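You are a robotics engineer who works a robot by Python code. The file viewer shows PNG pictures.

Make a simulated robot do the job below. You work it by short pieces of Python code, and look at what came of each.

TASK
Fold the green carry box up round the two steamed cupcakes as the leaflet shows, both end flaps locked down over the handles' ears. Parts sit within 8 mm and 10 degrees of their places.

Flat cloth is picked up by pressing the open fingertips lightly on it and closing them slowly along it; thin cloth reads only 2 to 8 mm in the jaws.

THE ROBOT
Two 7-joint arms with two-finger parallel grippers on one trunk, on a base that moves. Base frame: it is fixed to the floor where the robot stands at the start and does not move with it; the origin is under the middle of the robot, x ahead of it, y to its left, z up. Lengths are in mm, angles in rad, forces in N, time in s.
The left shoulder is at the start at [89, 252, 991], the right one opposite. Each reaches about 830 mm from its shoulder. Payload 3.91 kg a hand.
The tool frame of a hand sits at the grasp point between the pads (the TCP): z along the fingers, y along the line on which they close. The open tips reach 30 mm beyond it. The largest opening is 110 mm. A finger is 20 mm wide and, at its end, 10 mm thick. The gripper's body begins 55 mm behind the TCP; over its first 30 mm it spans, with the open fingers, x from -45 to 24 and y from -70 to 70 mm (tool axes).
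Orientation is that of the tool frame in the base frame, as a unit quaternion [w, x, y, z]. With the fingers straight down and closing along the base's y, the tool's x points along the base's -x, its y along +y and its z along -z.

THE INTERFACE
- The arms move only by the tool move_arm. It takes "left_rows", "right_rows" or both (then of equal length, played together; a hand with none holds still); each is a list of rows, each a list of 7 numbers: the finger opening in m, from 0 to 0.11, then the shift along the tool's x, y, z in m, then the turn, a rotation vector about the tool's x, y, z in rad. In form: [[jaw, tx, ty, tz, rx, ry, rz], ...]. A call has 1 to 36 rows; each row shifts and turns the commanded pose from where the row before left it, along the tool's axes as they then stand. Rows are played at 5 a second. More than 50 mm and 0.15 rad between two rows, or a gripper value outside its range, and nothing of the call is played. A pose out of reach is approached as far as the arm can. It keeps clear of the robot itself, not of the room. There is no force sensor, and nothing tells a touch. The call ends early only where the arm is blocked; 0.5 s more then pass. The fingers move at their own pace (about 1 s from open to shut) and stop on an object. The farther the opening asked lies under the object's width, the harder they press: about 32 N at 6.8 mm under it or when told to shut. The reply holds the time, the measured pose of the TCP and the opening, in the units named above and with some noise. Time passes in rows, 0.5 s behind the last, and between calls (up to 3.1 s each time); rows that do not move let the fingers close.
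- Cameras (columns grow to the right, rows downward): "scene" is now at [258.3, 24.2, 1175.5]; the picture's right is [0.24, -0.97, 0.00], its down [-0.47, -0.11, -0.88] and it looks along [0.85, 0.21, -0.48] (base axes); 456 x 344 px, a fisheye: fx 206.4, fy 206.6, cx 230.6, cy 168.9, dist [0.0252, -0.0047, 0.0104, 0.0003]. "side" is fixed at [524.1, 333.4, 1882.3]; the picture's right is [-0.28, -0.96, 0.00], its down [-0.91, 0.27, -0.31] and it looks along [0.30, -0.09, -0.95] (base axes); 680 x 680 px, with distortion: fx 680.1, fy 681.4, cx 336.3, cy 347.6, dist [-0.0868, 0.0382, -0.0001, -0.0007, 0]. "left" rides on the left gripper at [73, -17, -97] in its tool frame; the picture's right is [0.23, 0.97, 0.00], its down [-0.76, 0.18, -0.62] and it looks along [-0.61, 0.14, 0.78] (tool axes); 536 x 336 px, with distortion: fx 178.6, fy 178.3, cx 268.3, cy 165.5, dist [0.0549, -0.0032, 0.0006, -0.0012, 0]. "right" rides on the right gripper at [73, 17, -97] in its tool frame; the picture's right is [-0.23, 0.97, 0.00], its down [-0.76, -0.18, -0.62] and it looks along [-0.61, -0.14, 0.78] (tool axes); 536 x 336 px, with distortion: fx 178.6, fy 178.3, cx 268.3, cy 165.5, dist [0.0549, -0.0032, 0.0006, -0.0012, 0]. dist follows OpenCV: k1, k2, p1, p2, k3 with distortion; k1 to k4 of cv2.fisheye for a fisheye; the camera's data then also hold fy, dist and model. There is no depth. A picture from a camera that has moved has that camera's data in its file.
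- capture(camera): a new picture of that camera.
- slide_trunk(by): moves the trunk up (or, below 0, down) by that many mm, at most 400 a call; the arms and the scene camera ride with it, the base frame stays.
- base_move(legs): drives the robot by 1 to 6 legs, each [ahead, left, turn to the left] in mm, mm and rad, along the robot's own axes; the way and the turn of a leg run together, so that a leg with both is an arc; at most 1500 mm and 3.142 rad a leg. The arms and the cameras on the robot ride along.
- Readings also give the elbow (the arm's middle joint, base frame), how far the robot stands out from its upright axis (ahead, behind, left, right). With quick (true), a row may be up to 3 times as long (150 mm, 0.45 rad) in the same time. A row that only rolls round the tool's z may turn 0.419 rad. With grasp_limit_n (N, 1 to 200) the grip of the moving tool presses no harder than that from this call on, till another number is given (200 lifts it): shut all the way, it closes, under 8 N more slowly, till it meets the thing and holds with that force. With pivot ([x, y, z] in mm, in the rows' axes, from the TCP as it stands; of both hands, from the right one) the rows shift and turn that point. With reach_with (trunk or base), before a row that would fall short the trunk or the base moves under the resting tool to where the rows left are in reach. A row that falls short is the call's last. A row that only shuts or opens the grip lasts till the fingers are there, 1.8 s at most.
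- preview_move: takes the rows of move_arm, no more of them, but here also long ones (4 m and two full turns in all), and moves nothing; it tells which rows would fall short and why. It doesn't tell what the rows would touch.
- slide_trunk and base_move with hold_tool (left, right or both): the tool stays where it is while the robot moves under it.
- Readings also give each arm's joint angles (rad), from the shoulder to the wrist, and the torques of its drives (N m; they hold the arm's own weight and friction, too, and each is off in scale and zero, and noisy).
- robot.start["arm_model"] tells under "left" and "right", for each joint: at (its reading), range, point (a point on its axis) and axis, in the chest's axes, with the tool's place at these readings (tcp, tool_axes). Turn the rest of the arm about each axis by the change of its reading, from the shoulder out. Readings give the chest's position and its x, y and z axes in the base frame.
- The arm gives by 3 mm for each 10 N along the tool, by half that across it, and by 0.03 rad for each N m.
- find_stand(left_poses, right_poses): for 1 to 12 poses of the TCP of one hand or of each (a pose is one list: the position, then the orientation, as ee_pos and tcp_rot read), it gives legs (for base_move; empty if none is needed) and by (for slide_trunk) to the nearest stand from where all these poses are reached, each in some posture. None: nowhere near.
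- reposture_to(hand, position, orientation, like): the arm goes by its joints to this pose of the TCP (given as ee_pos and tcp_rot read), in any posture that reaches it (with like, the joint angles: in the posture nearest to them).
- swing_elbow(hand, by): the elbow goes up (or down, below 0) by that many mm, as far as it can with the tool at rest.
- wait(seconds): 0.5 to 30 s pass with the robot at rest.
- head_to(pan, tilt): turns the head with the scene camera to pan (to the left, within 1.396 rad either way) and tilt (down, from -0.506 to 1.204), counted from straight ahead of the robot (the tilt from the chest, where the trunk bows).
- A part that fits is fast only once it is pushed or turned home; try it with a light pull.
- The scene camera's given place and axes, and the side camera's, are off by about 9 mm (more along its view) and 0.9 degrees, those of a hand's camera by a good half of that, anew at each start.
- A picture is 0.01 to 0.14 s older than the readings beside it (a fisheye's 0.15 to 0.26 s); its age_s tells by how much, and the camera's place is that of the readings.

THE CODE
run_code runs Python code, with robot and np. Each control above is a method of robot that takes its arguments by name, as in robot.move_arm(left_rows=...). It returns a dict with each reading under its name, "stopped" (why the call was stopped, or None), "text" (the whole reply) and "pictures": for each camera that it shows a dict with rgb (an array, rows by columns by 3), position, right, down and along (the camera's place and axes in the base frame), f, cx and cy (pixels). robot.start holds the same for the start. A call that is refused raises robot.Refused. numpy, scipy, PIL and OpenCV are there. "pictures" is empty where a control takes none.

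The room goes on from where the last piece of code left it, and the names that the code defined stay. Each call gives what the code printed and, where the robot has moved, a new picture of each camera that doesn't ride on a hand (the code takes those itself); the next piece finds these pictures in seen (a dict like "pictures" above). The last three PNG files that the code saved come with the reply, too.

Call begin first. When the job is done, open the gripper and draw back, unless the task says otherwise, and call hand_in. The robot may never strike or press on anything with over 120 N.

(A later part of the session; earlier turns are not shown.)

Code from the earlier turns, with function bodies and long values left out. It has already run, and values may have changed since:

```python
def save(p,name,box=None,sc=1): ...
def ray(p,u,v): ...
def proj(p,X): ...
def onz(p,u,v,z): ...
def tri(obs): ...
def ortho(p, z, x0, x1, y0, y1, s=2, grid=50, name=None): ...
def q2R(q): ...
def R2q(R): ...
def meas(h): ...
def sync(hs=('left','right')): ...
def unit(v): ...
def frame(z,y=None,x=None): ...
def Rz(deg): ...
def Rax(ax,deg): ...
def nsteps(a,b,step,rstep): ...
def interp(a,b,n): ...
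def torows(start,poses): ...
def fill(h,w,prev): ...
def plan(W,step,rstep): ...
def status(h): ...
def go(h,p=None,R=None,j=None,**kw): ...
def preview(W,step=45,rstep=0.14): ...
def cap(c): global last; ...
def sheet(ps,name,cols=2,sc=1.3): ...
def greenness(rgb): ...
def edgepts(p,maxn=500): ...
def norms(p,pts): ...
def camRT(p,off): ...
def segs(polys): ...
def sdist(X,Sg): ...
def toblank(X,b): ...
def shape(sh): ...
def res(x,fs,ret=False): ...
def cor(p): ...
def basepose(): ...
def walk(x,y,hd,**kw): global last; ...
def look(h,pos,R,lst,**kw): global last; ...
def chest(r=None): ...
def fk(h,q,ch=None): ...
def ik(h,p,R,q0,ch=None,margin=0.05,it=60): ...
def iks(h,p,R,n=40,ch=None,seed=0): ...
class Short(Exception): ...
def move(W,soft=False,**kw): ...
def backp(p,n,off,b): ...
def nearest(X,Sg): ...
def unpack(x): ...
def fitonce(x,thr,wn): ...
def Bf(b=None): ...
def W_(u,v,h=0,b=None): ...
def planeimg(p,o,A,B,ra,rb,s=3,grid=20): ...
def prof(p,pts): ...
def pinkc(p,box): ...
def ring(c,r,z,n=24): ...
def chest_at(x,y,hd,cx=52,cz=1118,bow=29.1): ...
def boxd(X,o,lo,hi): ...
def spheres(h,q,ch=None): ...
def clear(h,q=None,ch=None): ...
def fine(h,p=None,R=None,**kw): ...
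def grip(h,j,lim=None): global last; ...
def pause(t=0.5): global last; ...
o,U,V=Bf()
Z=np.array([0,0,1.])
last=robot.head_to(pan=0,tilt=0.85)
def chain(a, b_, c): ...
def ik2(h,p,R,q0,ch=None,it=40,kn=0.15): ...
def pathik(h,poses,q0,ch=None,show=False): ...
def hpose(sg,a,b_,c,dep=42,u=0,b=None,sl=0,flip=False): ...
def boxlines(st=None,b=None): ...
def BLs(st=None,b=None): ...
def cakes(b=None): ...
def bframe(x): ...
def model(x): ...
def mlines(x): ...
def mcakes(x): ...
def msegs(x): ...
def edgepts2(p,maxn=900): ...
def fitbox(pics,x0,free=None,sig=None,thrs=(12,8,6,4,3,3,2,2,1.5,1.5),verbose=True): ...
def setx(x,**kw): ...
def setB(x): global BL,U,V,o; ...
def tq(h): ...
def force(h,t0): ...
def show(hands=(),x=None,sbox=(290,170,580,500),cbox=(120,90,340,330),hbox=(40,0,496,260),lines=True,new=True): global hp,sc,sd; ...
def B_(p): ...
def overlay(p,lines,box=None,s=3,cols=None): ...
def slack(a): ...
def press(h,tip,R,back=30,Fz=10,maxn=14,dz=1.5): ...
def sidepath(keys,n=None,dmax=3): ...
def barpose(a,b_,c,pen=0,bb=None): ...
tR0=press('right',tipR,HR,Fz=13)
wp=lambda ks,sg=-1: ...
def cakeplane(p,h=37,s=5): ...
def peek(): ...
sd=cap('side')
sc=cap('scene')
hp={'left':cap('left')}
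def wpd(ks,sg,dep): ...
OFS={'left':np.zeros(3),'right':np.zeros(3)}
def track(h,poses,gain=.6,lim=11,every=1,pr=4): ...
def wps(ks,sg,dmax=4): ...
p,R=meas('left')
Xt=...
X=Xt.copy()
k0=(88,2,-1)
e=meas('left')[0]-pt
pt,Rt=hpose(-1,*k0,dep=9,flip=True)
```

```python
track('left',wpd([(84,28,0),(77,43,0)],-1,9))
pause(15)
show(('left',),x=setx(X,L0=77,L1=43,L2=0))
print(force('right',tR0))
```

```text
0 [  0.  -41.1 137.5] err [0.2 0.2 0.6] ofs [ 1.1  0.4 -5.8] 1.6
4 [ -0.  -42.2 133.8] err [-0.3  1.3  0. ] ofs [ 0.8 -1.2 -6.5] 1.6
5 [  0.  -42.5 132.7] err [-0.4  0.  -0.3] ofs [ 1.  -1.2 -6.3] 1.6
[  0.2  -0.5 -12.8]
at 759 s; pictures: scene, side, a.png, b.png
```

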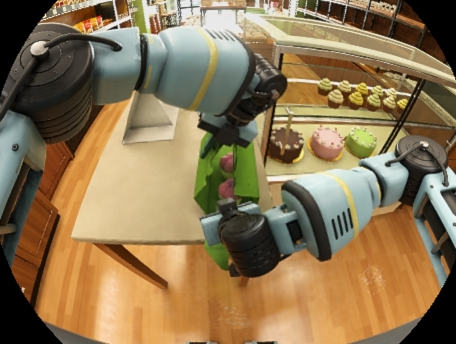

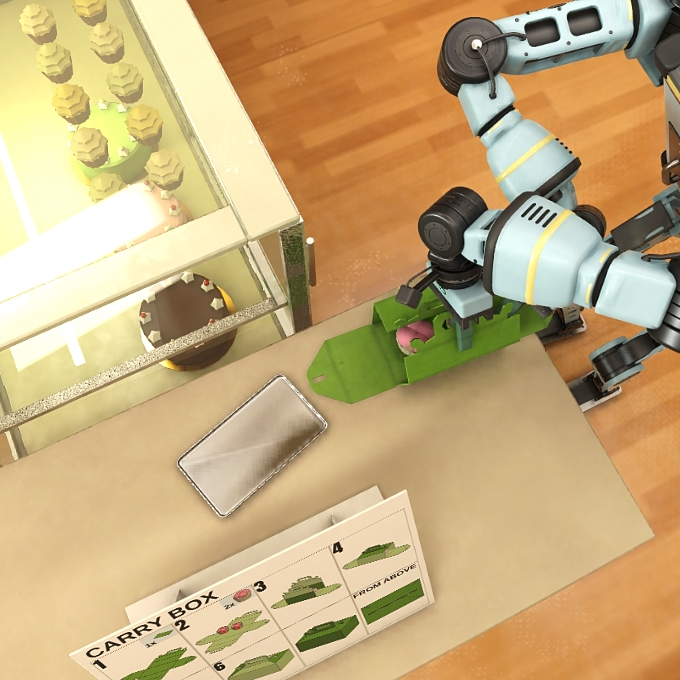

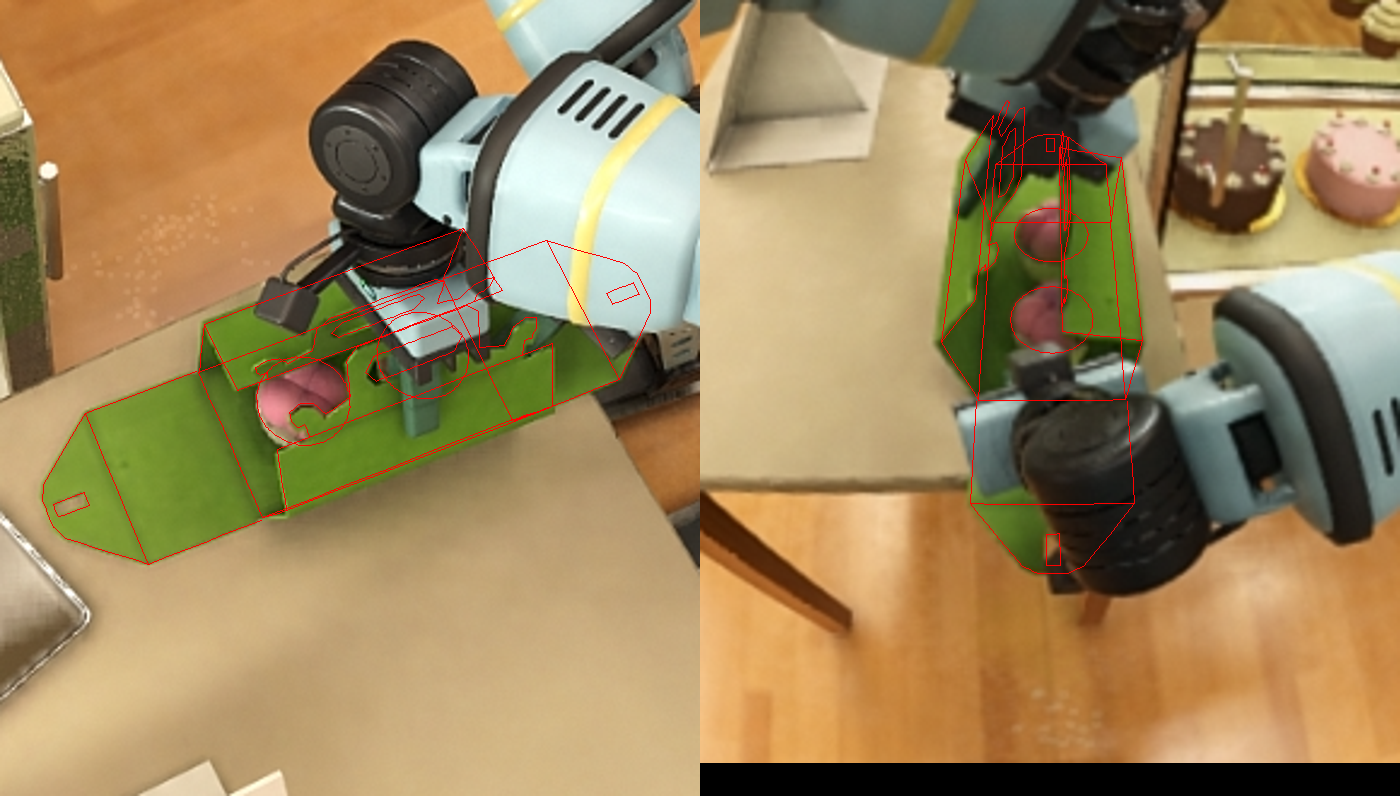

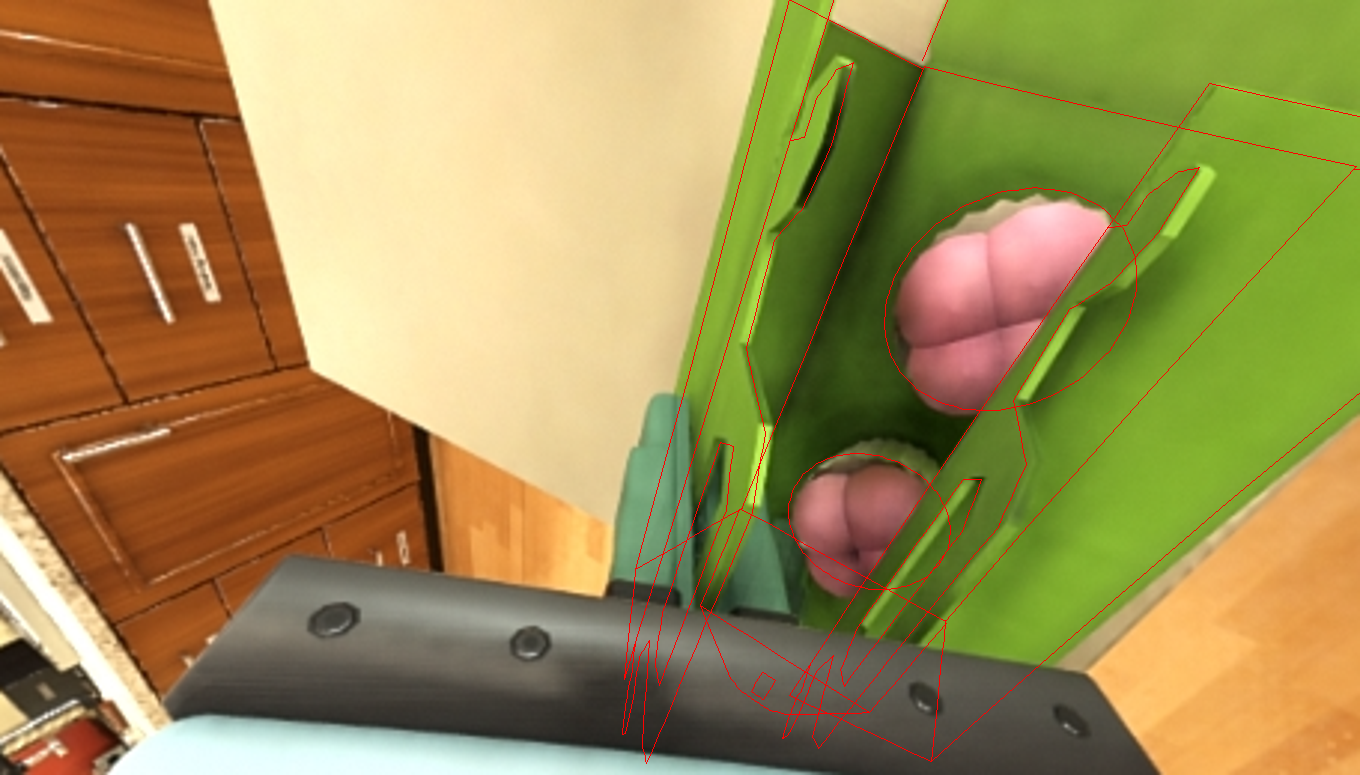

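```python
track('left',wpd([(77,43,0),(87,24,0)],-1,9))
print(grip('left',30));pause(.5)
pt,Rt=hpose(-1,87,24,0,dep=9,flip=True);go('left',pt,Rt,30,step=5,tol=10)
pt,Rt=hpose(-1,87,24,0,dep=44,flip=True);go('left',pt,Rt,30,step=8,tol=10)
show(('left',),lines=False)
Xt=fitbox([sd,sc,hp['left']],setx(X,L0=87,L1=24,L2=0),free=['x','y','yaw','L0','L1','L2','R0','R1','R2'],thrs=(6,5,4,3,3,2,2,1.5,1.5),sig={'x':3,'y':3,'yaw':2,'L0':4,'L1':5,'L2':3,'R0':3,'R1':3,'R2':3})
show(('left',),x=Xt,new=False)
```

```text
0 [  0.  -41.9 133.7] err [-0.6 -0.1 -0.8] ofs [ 1.4 -1.1 -5.8] 1.6
4 [ -0.  -39.4 137.1] err [1.5 0.4 0.1] ofs [ 2.7 -1.9 -4.6] 1.6
7 [  0.  -37.7 139. ] err [-0.6  0.4  0.4] ofs [ 2.5 -2.7 -4.9] 1.6
29.7
left: pos [791.9  62.7 960. ] err [-2.8  1.7  0. ] roterr [-0.   0.  -0.2] jaw 29.7 q [2.47, -0.04, -2.12, 1.18, -1.16, 1.56, 1.04] elbow [637.3, -132.8, 1216.2]
left: pos [804.4  63.8 992.1] err [-2.8  1.6 -0.5] roterr [-0.1 -0.  -0.1] jaw 29.7 q [2.51, -0.07, -2.08, 1.12, -1.13, 1.63, 1.02] elbow [652.2, -132.9, 1227.5]
x=832.3(0.2) y=65.2(0.2) yaw=5.2(0.1) L0=84.8(0.2) L1=29.7(0.4) L2=-2.3(0.7) R0=85.2(0.2) R1=80.2(1.6) R2=-85.4(2.4) | inl ['398/900', '304/383', '537/814'] med 0.25
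at 767 s; pictures: scene, side, a.png, b.png
```

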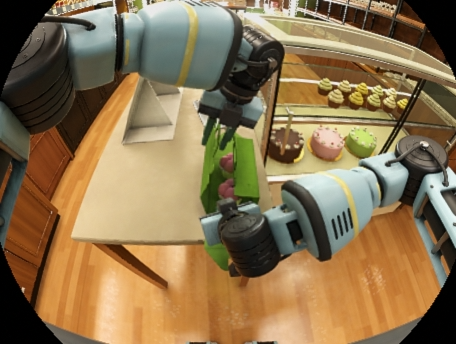

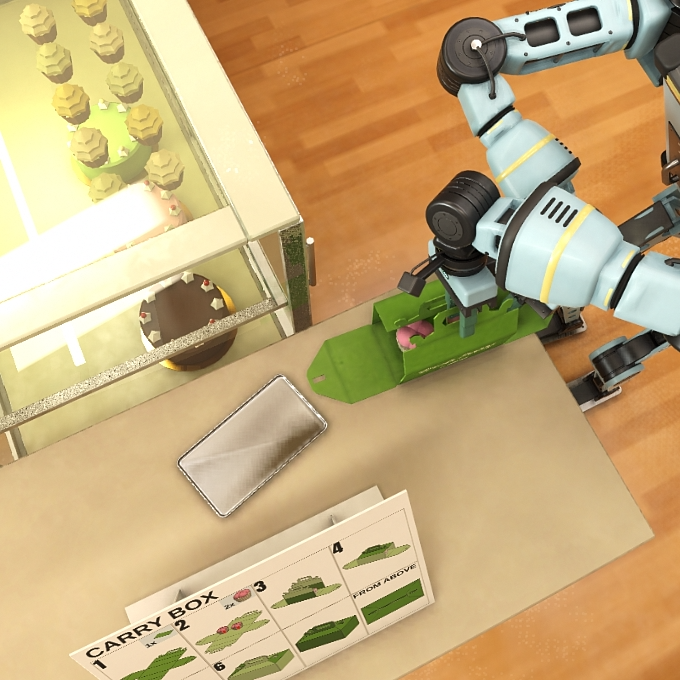

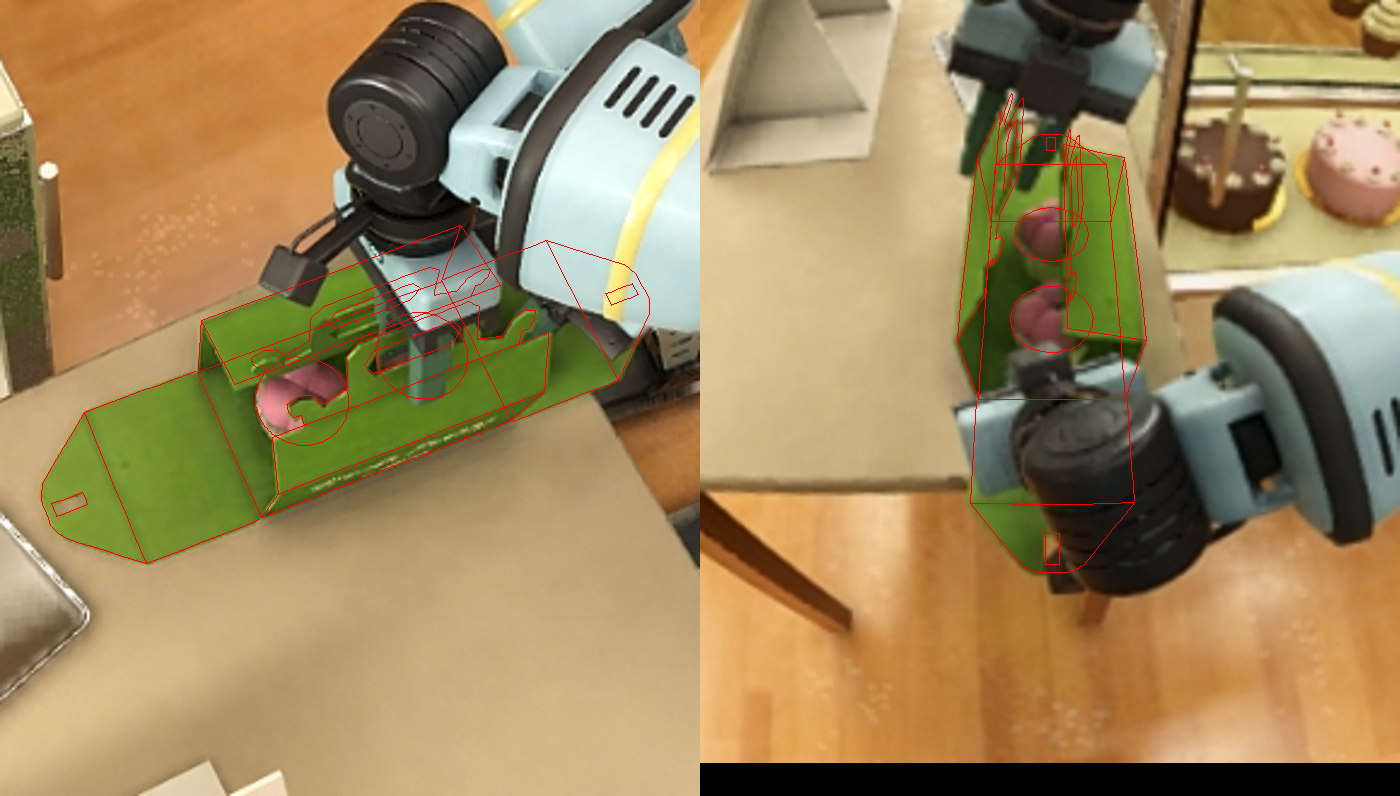

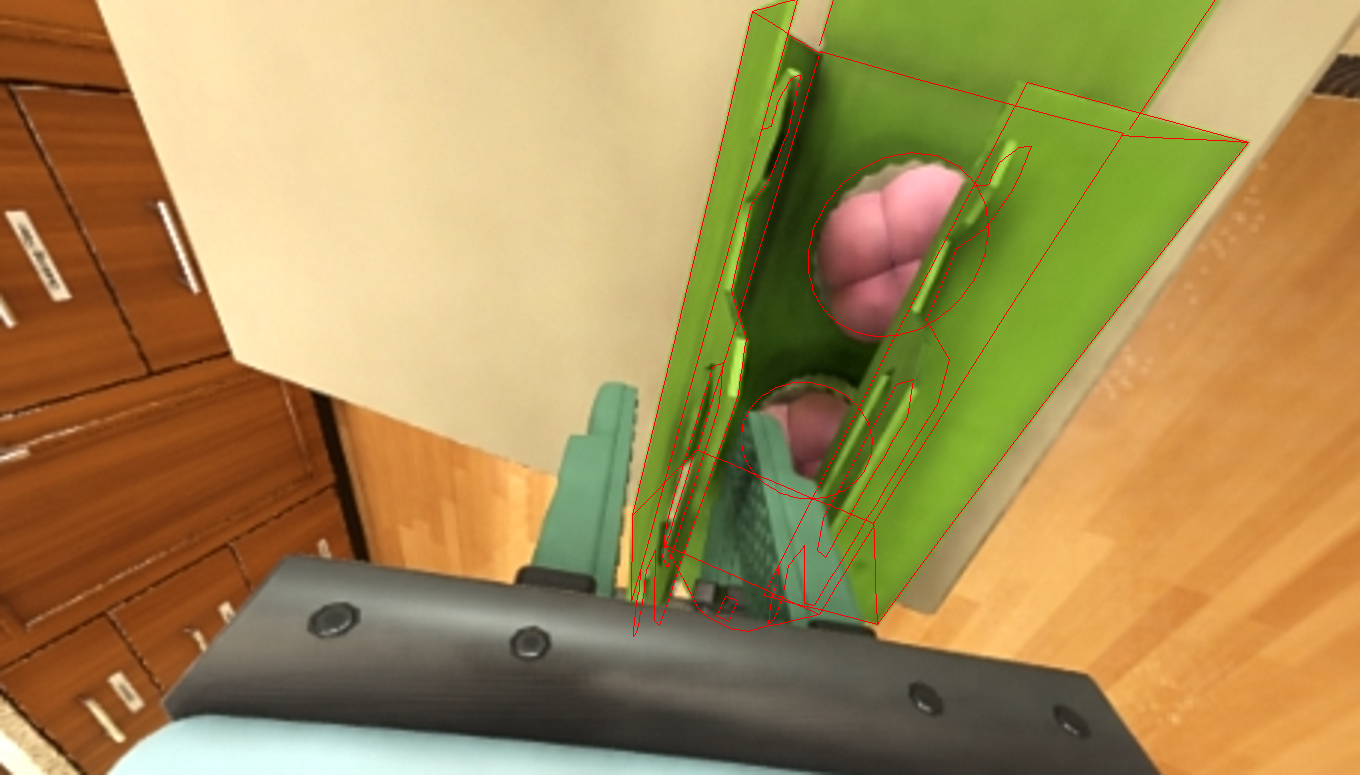

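```python
X=setx(Xt,R0=85.7,R1=82,R2=-82);X[:3]=[832.3,64.9,5.25];setB(X)
k0=(85.3,28.5,-1.5)
pt,Rt=hpose(-1,*k0,dep=44,flip=True);go('left',pt,Rt,step=8);e=meas('left')[0]-pt
go('left',pt-e*.8,Rt,step=8);print(B_(meas('left')[0]),B_(pt))
print(grip('left',0,32))
OFS['left'][:]=-e*.8
track('left',wps([k0,(82,45,-21),(84,60,-43)],-1))
show(('left',),x=setx(X,L0=84,L1=60,L2=-43))
print(force('right',tR0))
```

```text
left: pos [806.2  64.3 990.2] err [-2.1  1.6 -0.9] roterr [-0.4  0.  -0.1] jaw 29.7 q [2.5, -0.08, -2.09, 1.12, -1.14, 1.64, 1.02] elbow [655.3, -132.4, 1227.2]
left: pos [807.9  62.6 990.4] err [-2.1  1.2 -1.4] roterr [-0.4  0.2 -0.1] jaw 29.7 q [2.51, -0.08, -2.09, 1.12, -1.14, 1.64, 1.02] elbow [655.3, -134.8, 1225.5]
[ -0.1 -24.5 169.4] [  0.  -24.1 170.1]
1.7
0 [ -0.  -23.6 169.3] err [-0.9 -0.5  0.1] ofs [ 2.2 -1.   0.6] 1.4
4 [ -0.  -22.4 164.8] err [-0.6  0.1  1.3] ofs [ 2.  -2.4 -2.4] 1.4
8 [  0.  -15.1 158.4] err [ 0.9  0.9 -0.1] ofs [ 1.  -4.  -2.5] 1.4
10 [ -0.  -12.  154.5] err [-1.2 -1.1  0.3] ofs [ 1.7 -4.4 -3.2] 1.4
[  1.7  -1.6 -11.5]
at 775 s; pictures: scene, side, a.png, b.png
```

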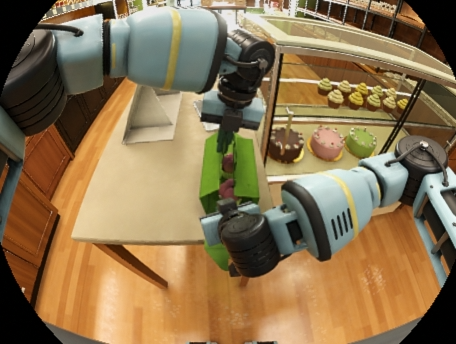

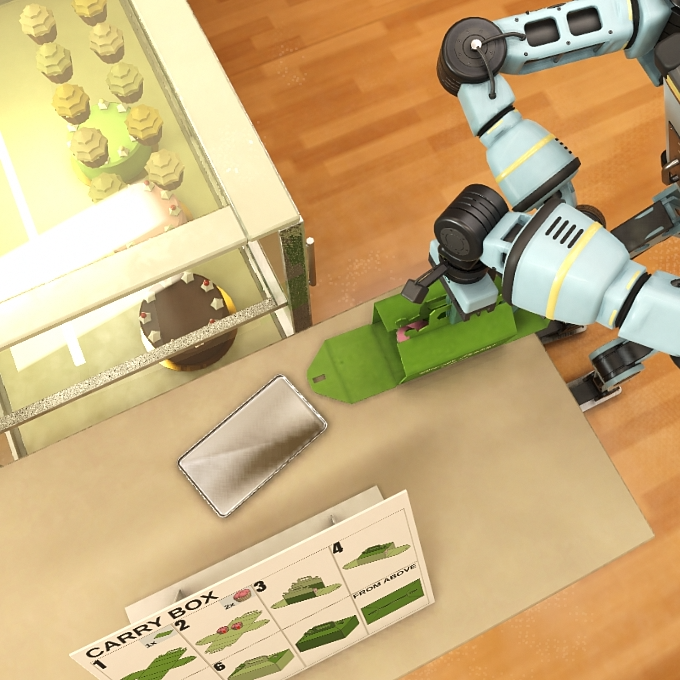

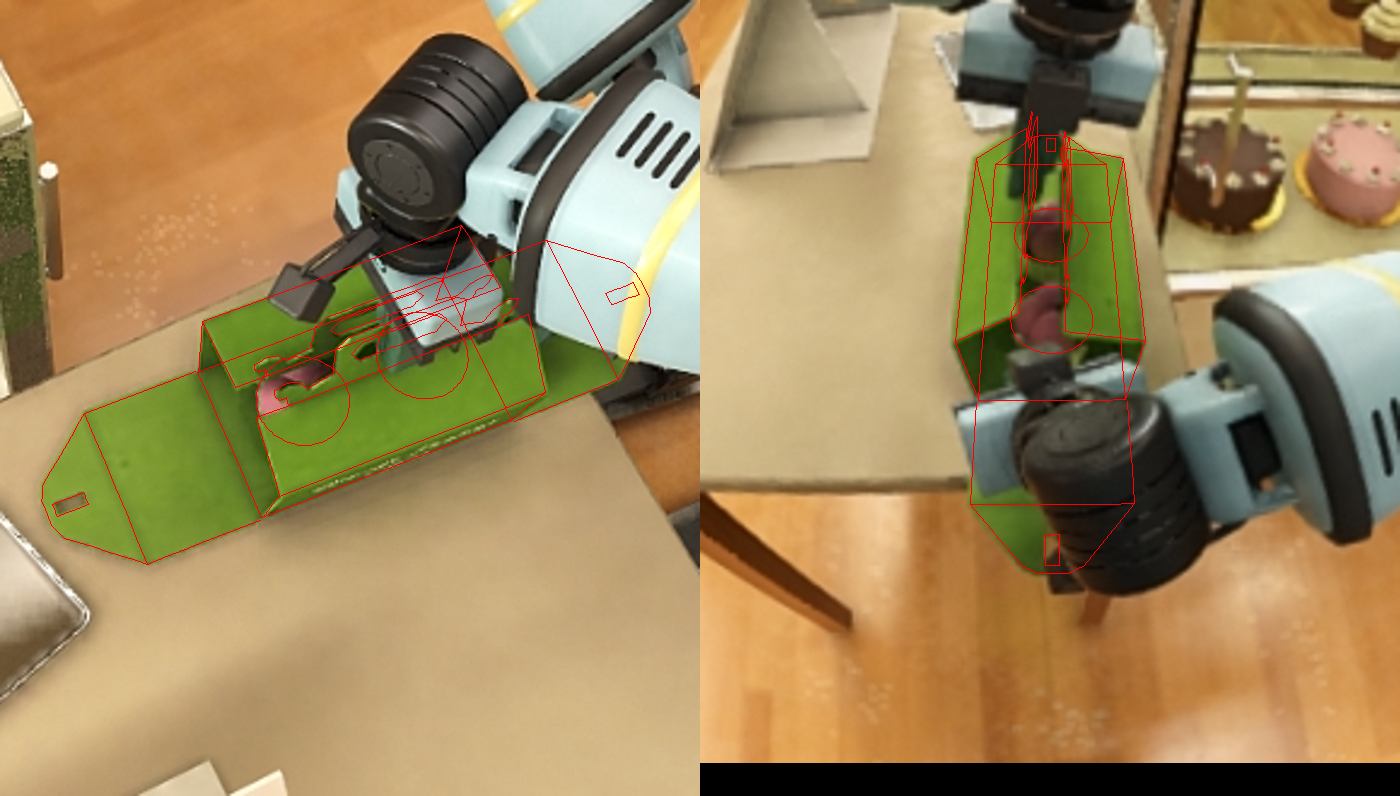

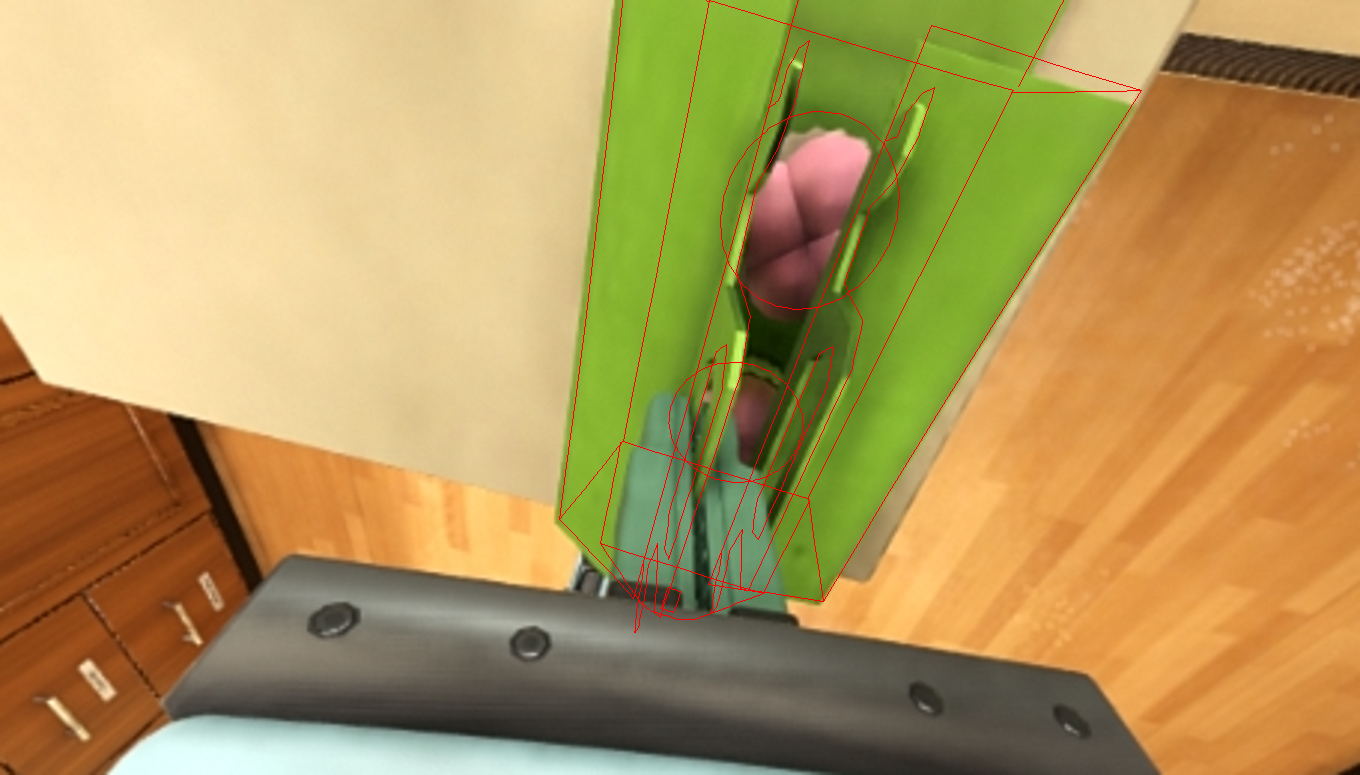

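```python
def track2(h,poses,gain=.6,lim=11,pr=4,ulim=(-2.5,1)):
    for i,(p,R) in enumerate(poses):
        go(h,p+OFS[h],R,verbose=False,tol=16,step=12,rstep=.1)
        e=meas(h)[0]-p;OFS[h]=OFS[h]-gain*e
        a=OFS[h]@U;OFS[h]=OFS[h]+U*(np.clip(a,*ulim)-a)
        n=np.linalg.norm(OFS[h])
        if i%pr==0 or i==len(poses)-1: print(i,B_(p),'err',e,'ofs',OFS[h],last[h+'_opening'])
        if n>lim: print('offset limit',OFS[h]);OFS[h]*=lim/n;raise Short()
OFS['left'][1]=-2
track2('left',wps([(84,60,-43),(86,78,-76),(84,96,-100)],-1))
show(('left',),x=setx(X,L0=84,L1=96,L2=-100))
print(force('right',tR0))
```

```text
0 [ -0.  -11.6 153. ] err [ 0.1  0.2 -0.1] ofs [ 1.7 -2.1 -3.1] 1.4
4 [ -0.  -10.6 146.2] err [-0.4  0.3  0.6] ofs [ 1.2 -2.4 -2.8] 1.4
8 [  0.  -10.9 138.5] err [ 1.1 -0.3 -1.1] ofs [ 0.9 -1.6 -0.9] 1.4
12 [  0.  -14.9 128. ] err [-0.2 -0.1 -0.6] ofs [ 1.2 -1.7 -0.5] 1.4
14 [  0.  -17.6 122.5] err [-0.1  0.2 -0.2] ofs [ 2.  -1.9 -0.9] 1.4
[  1.6  -1.3 -12.2]
at 783 s; pictures: scene, side, a.png, b.png
```

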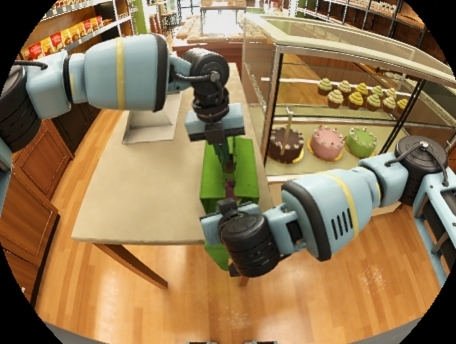

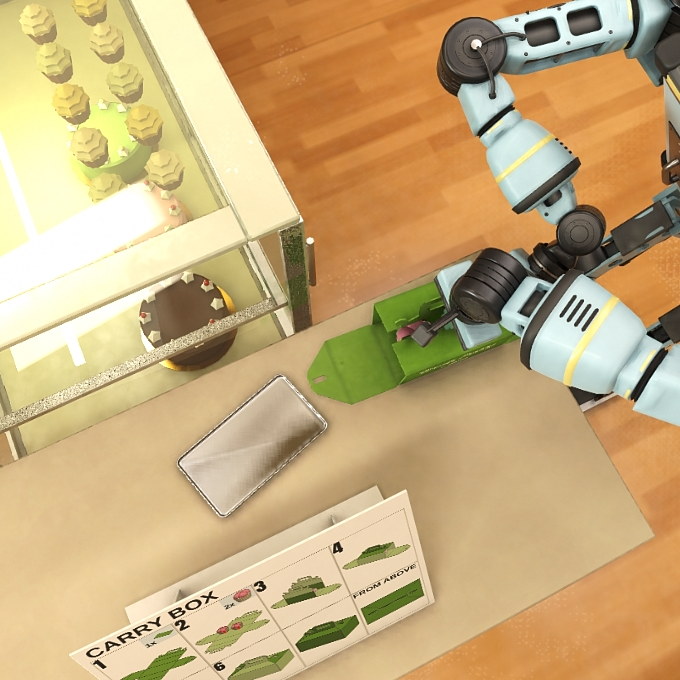

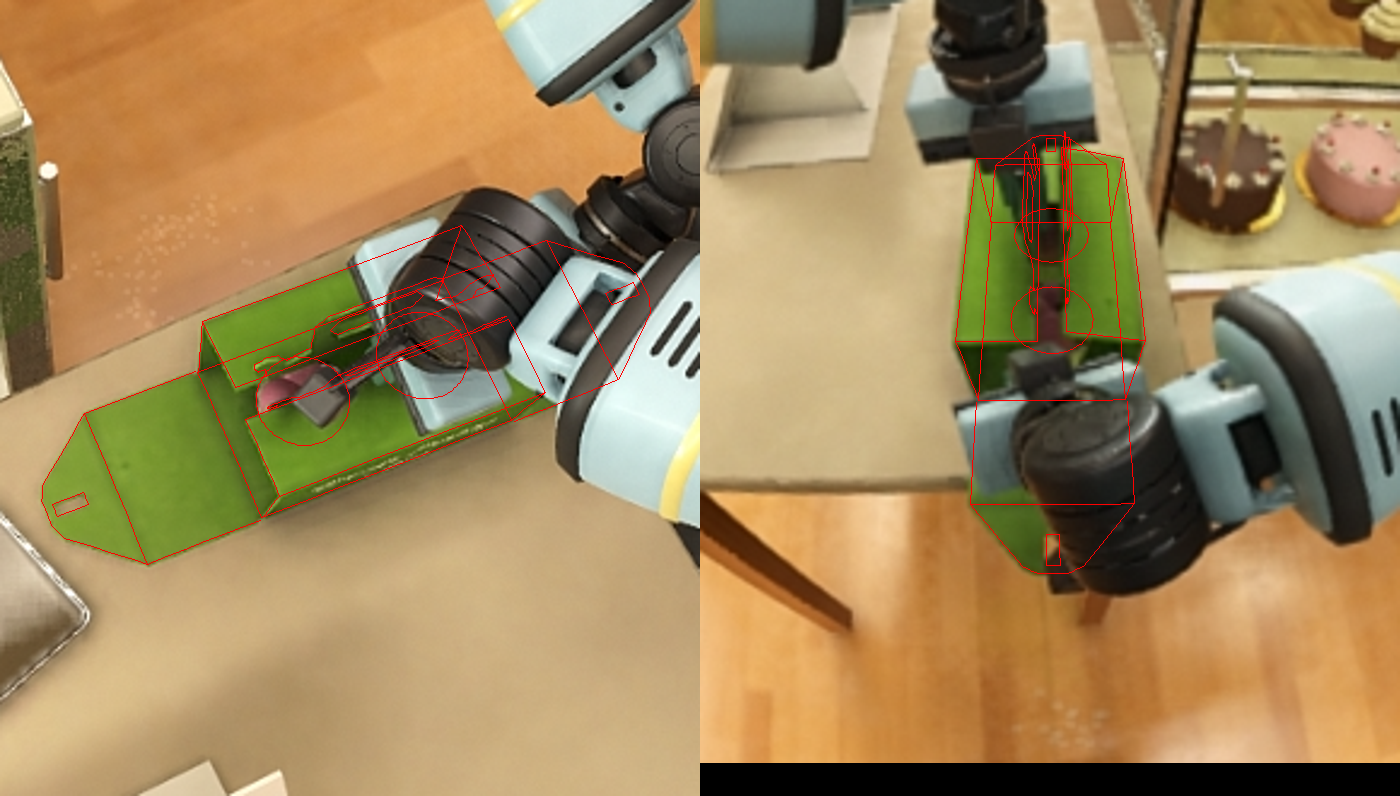

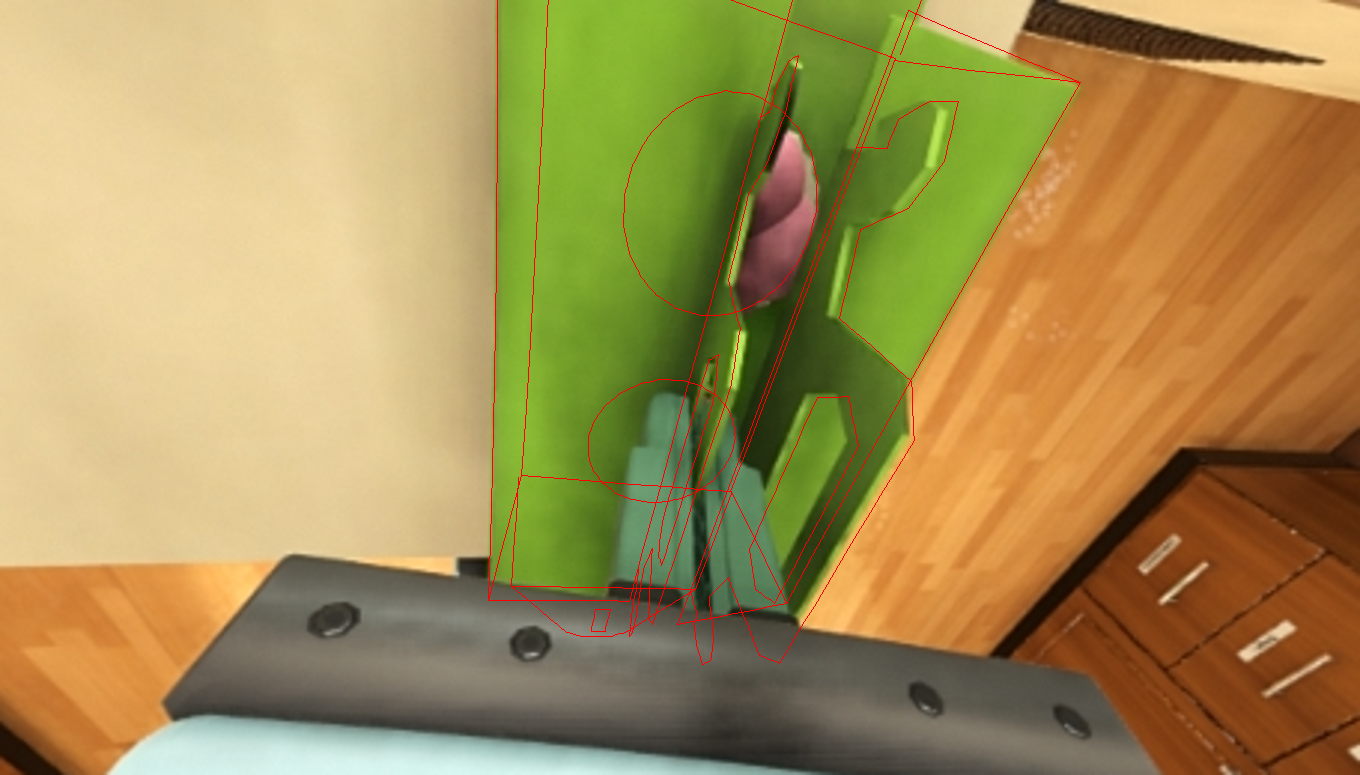

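```python
track2('left',wps([(84,96,-100),(80,108,-112)],-1))
show(('left',),x=setx(X,L0=80,L1=108,L2=-112))
for _ in range(3): pause(27)
print(force('right',tR0))
```

```text
0 [  0.  -20.6 119.5] err [-0.3 -0.9  0.3] ofs [ 2.2 -1.3 -1. ] 1.4
2 [ -0.  -26.7 113.5] err [ 0.9  0.4 -0.4] ofs [ 1.  -1.6 -0.5] 1.4
[  0.8  -0.5 -13.1]
at 866 s; pictures: scene, side, a.png, b.png
```

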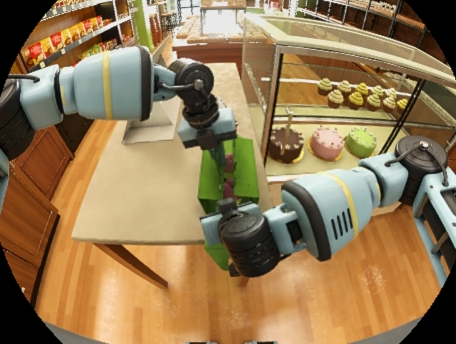

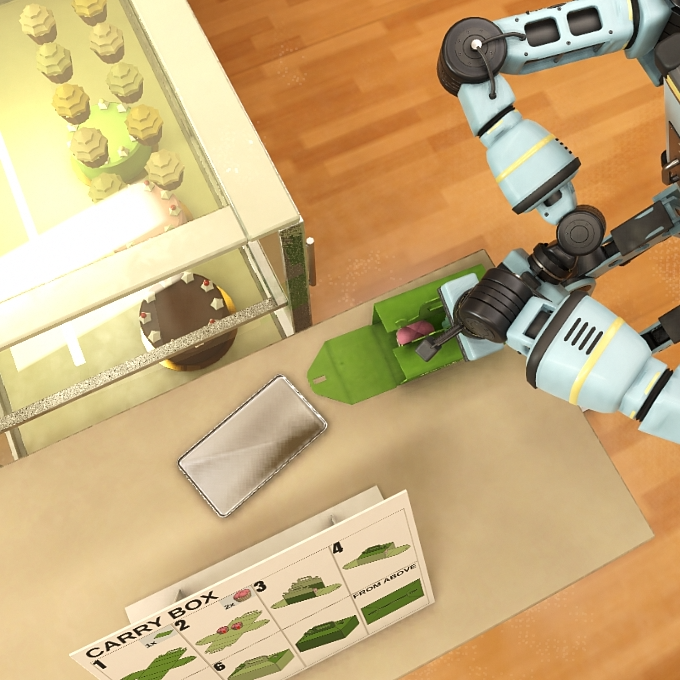

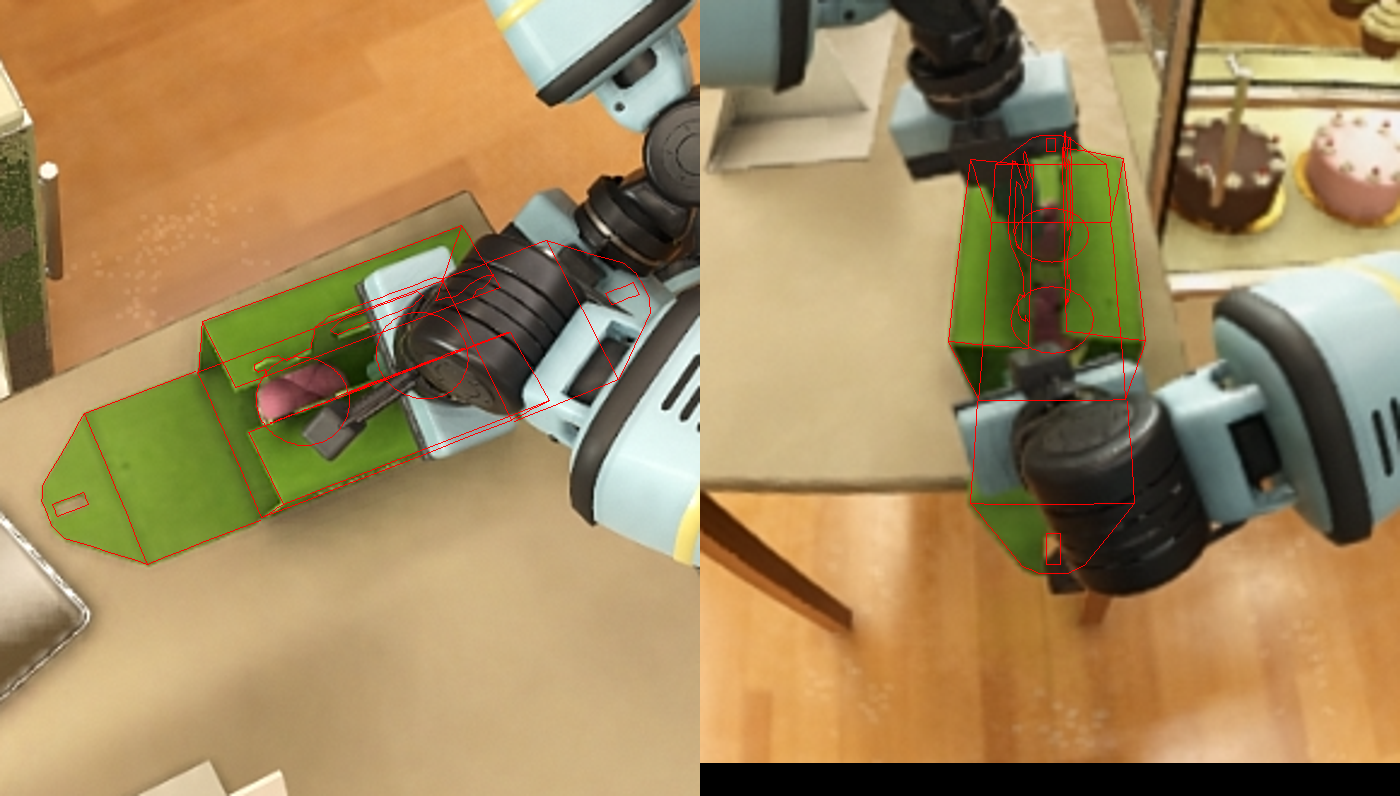

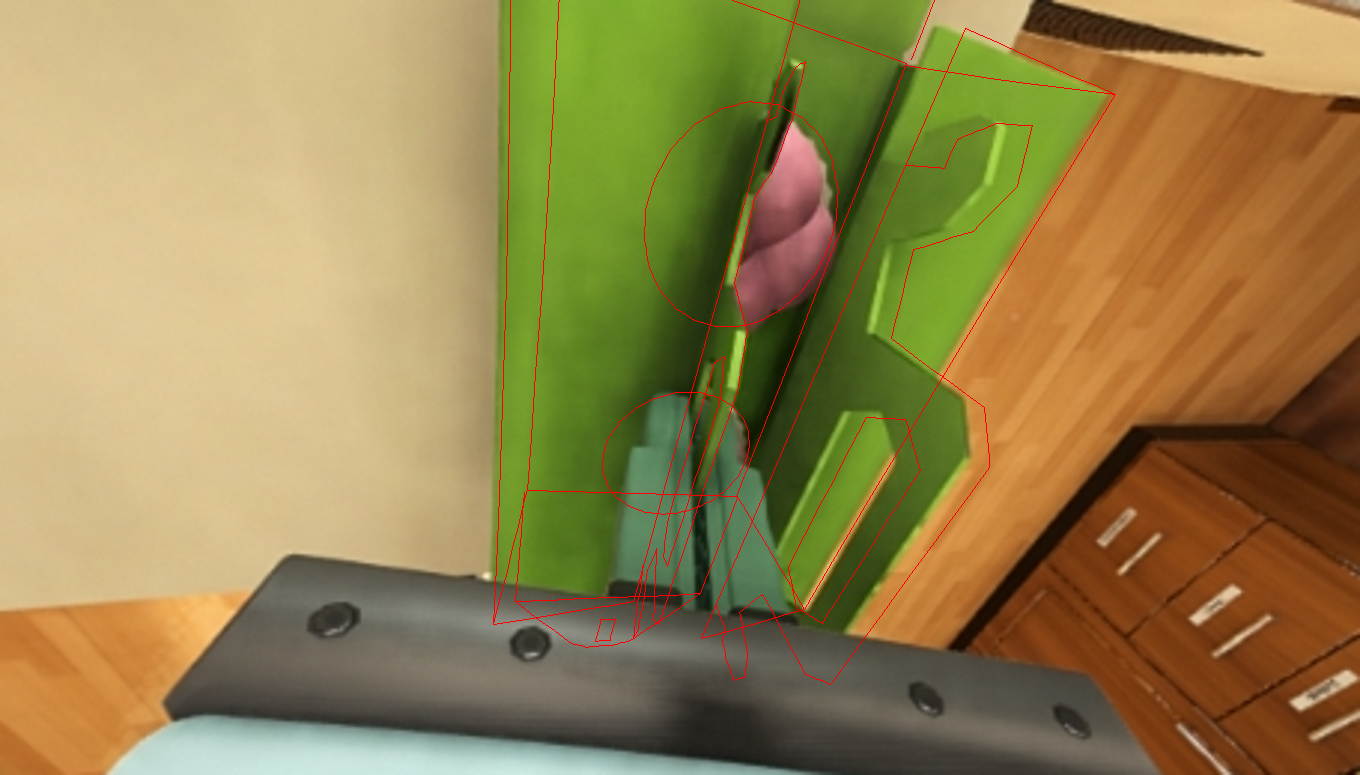

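```python
track2('left',wps([(80,108,-112),(85,86,-87)],-1))
print(grip('left',9));pause(.5)
p,R=meas('left')
go('left',p+Z*55,R,9,step=10,tol=10)
pt=W_(0,0,200);Rt=frame(-Z,x=U);go('left',pt,Rt,44,step=10)
show(('left',),lines=False)
Xt=fitbox([sd,sc,hp['left']],setx(X,L0=85,L1=83,L2=-85,R0=87),free=['x','y','yaw','L0','L1','L2','R0','R1','R2'],thrs=(6,5,4,3,3,2,2,1.5,1.5),sig={'x':3,'y':3,'yaw':2,'L0':4,'L1':5,'L2':5,'R0':3,'R1':3,'R2':3})
show(('left',),x=Xt,new=False)
```

```text
0 [  0.  -24.6 116.1] err [-0.6  0.8 -0.7] ofs [ 1.3 -2.  -0.1] 1.4
4 [  0.  -17.1 126.6] err [ 0.1 -0.4  0.7] ofs [ 1.9 -1.1  0.1] 1.4
6 [  0.  -13.9 131.6] err [-0.4 -0.1 -0.7] ofs [ 1.7 -1.4  0.3] 1.4
8.9
left: pos [ 815.3   65.6 1006. ] err [-1.9  1.8 -1.4] roterr [0. 0. 0.] jaw 8.9 q [2.48, 0.2, -1.91, 1.33, -1.07, 1.34, 1.02] elbow [562.5, -141.6, 1227.0]
left: pos [ 831.5   65.4 1022. ] err [-0.8  0.5  1. ] roterr [-0.4  0.2 -0.2] jaw 43.7 q [2.51, 0.1, -1.92, 1.23, -1.06, 1.44, 1.03] elbow [598.8, -141.3, 1234.5]
x=831.8(0.2) y=64.9(0.2) yaw=5.4(0.1) L0=84.8(0.2) L1=85.4(2.9) L2=-85.6(2.7) R0=85.7(0.2) R1=85.6(1.4) R2=-81.4(2.2) | inl ['385/900', '292/340', '368/447'] med 0.16
at 873 s; pictures: scene, side, a.png, b.png
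```

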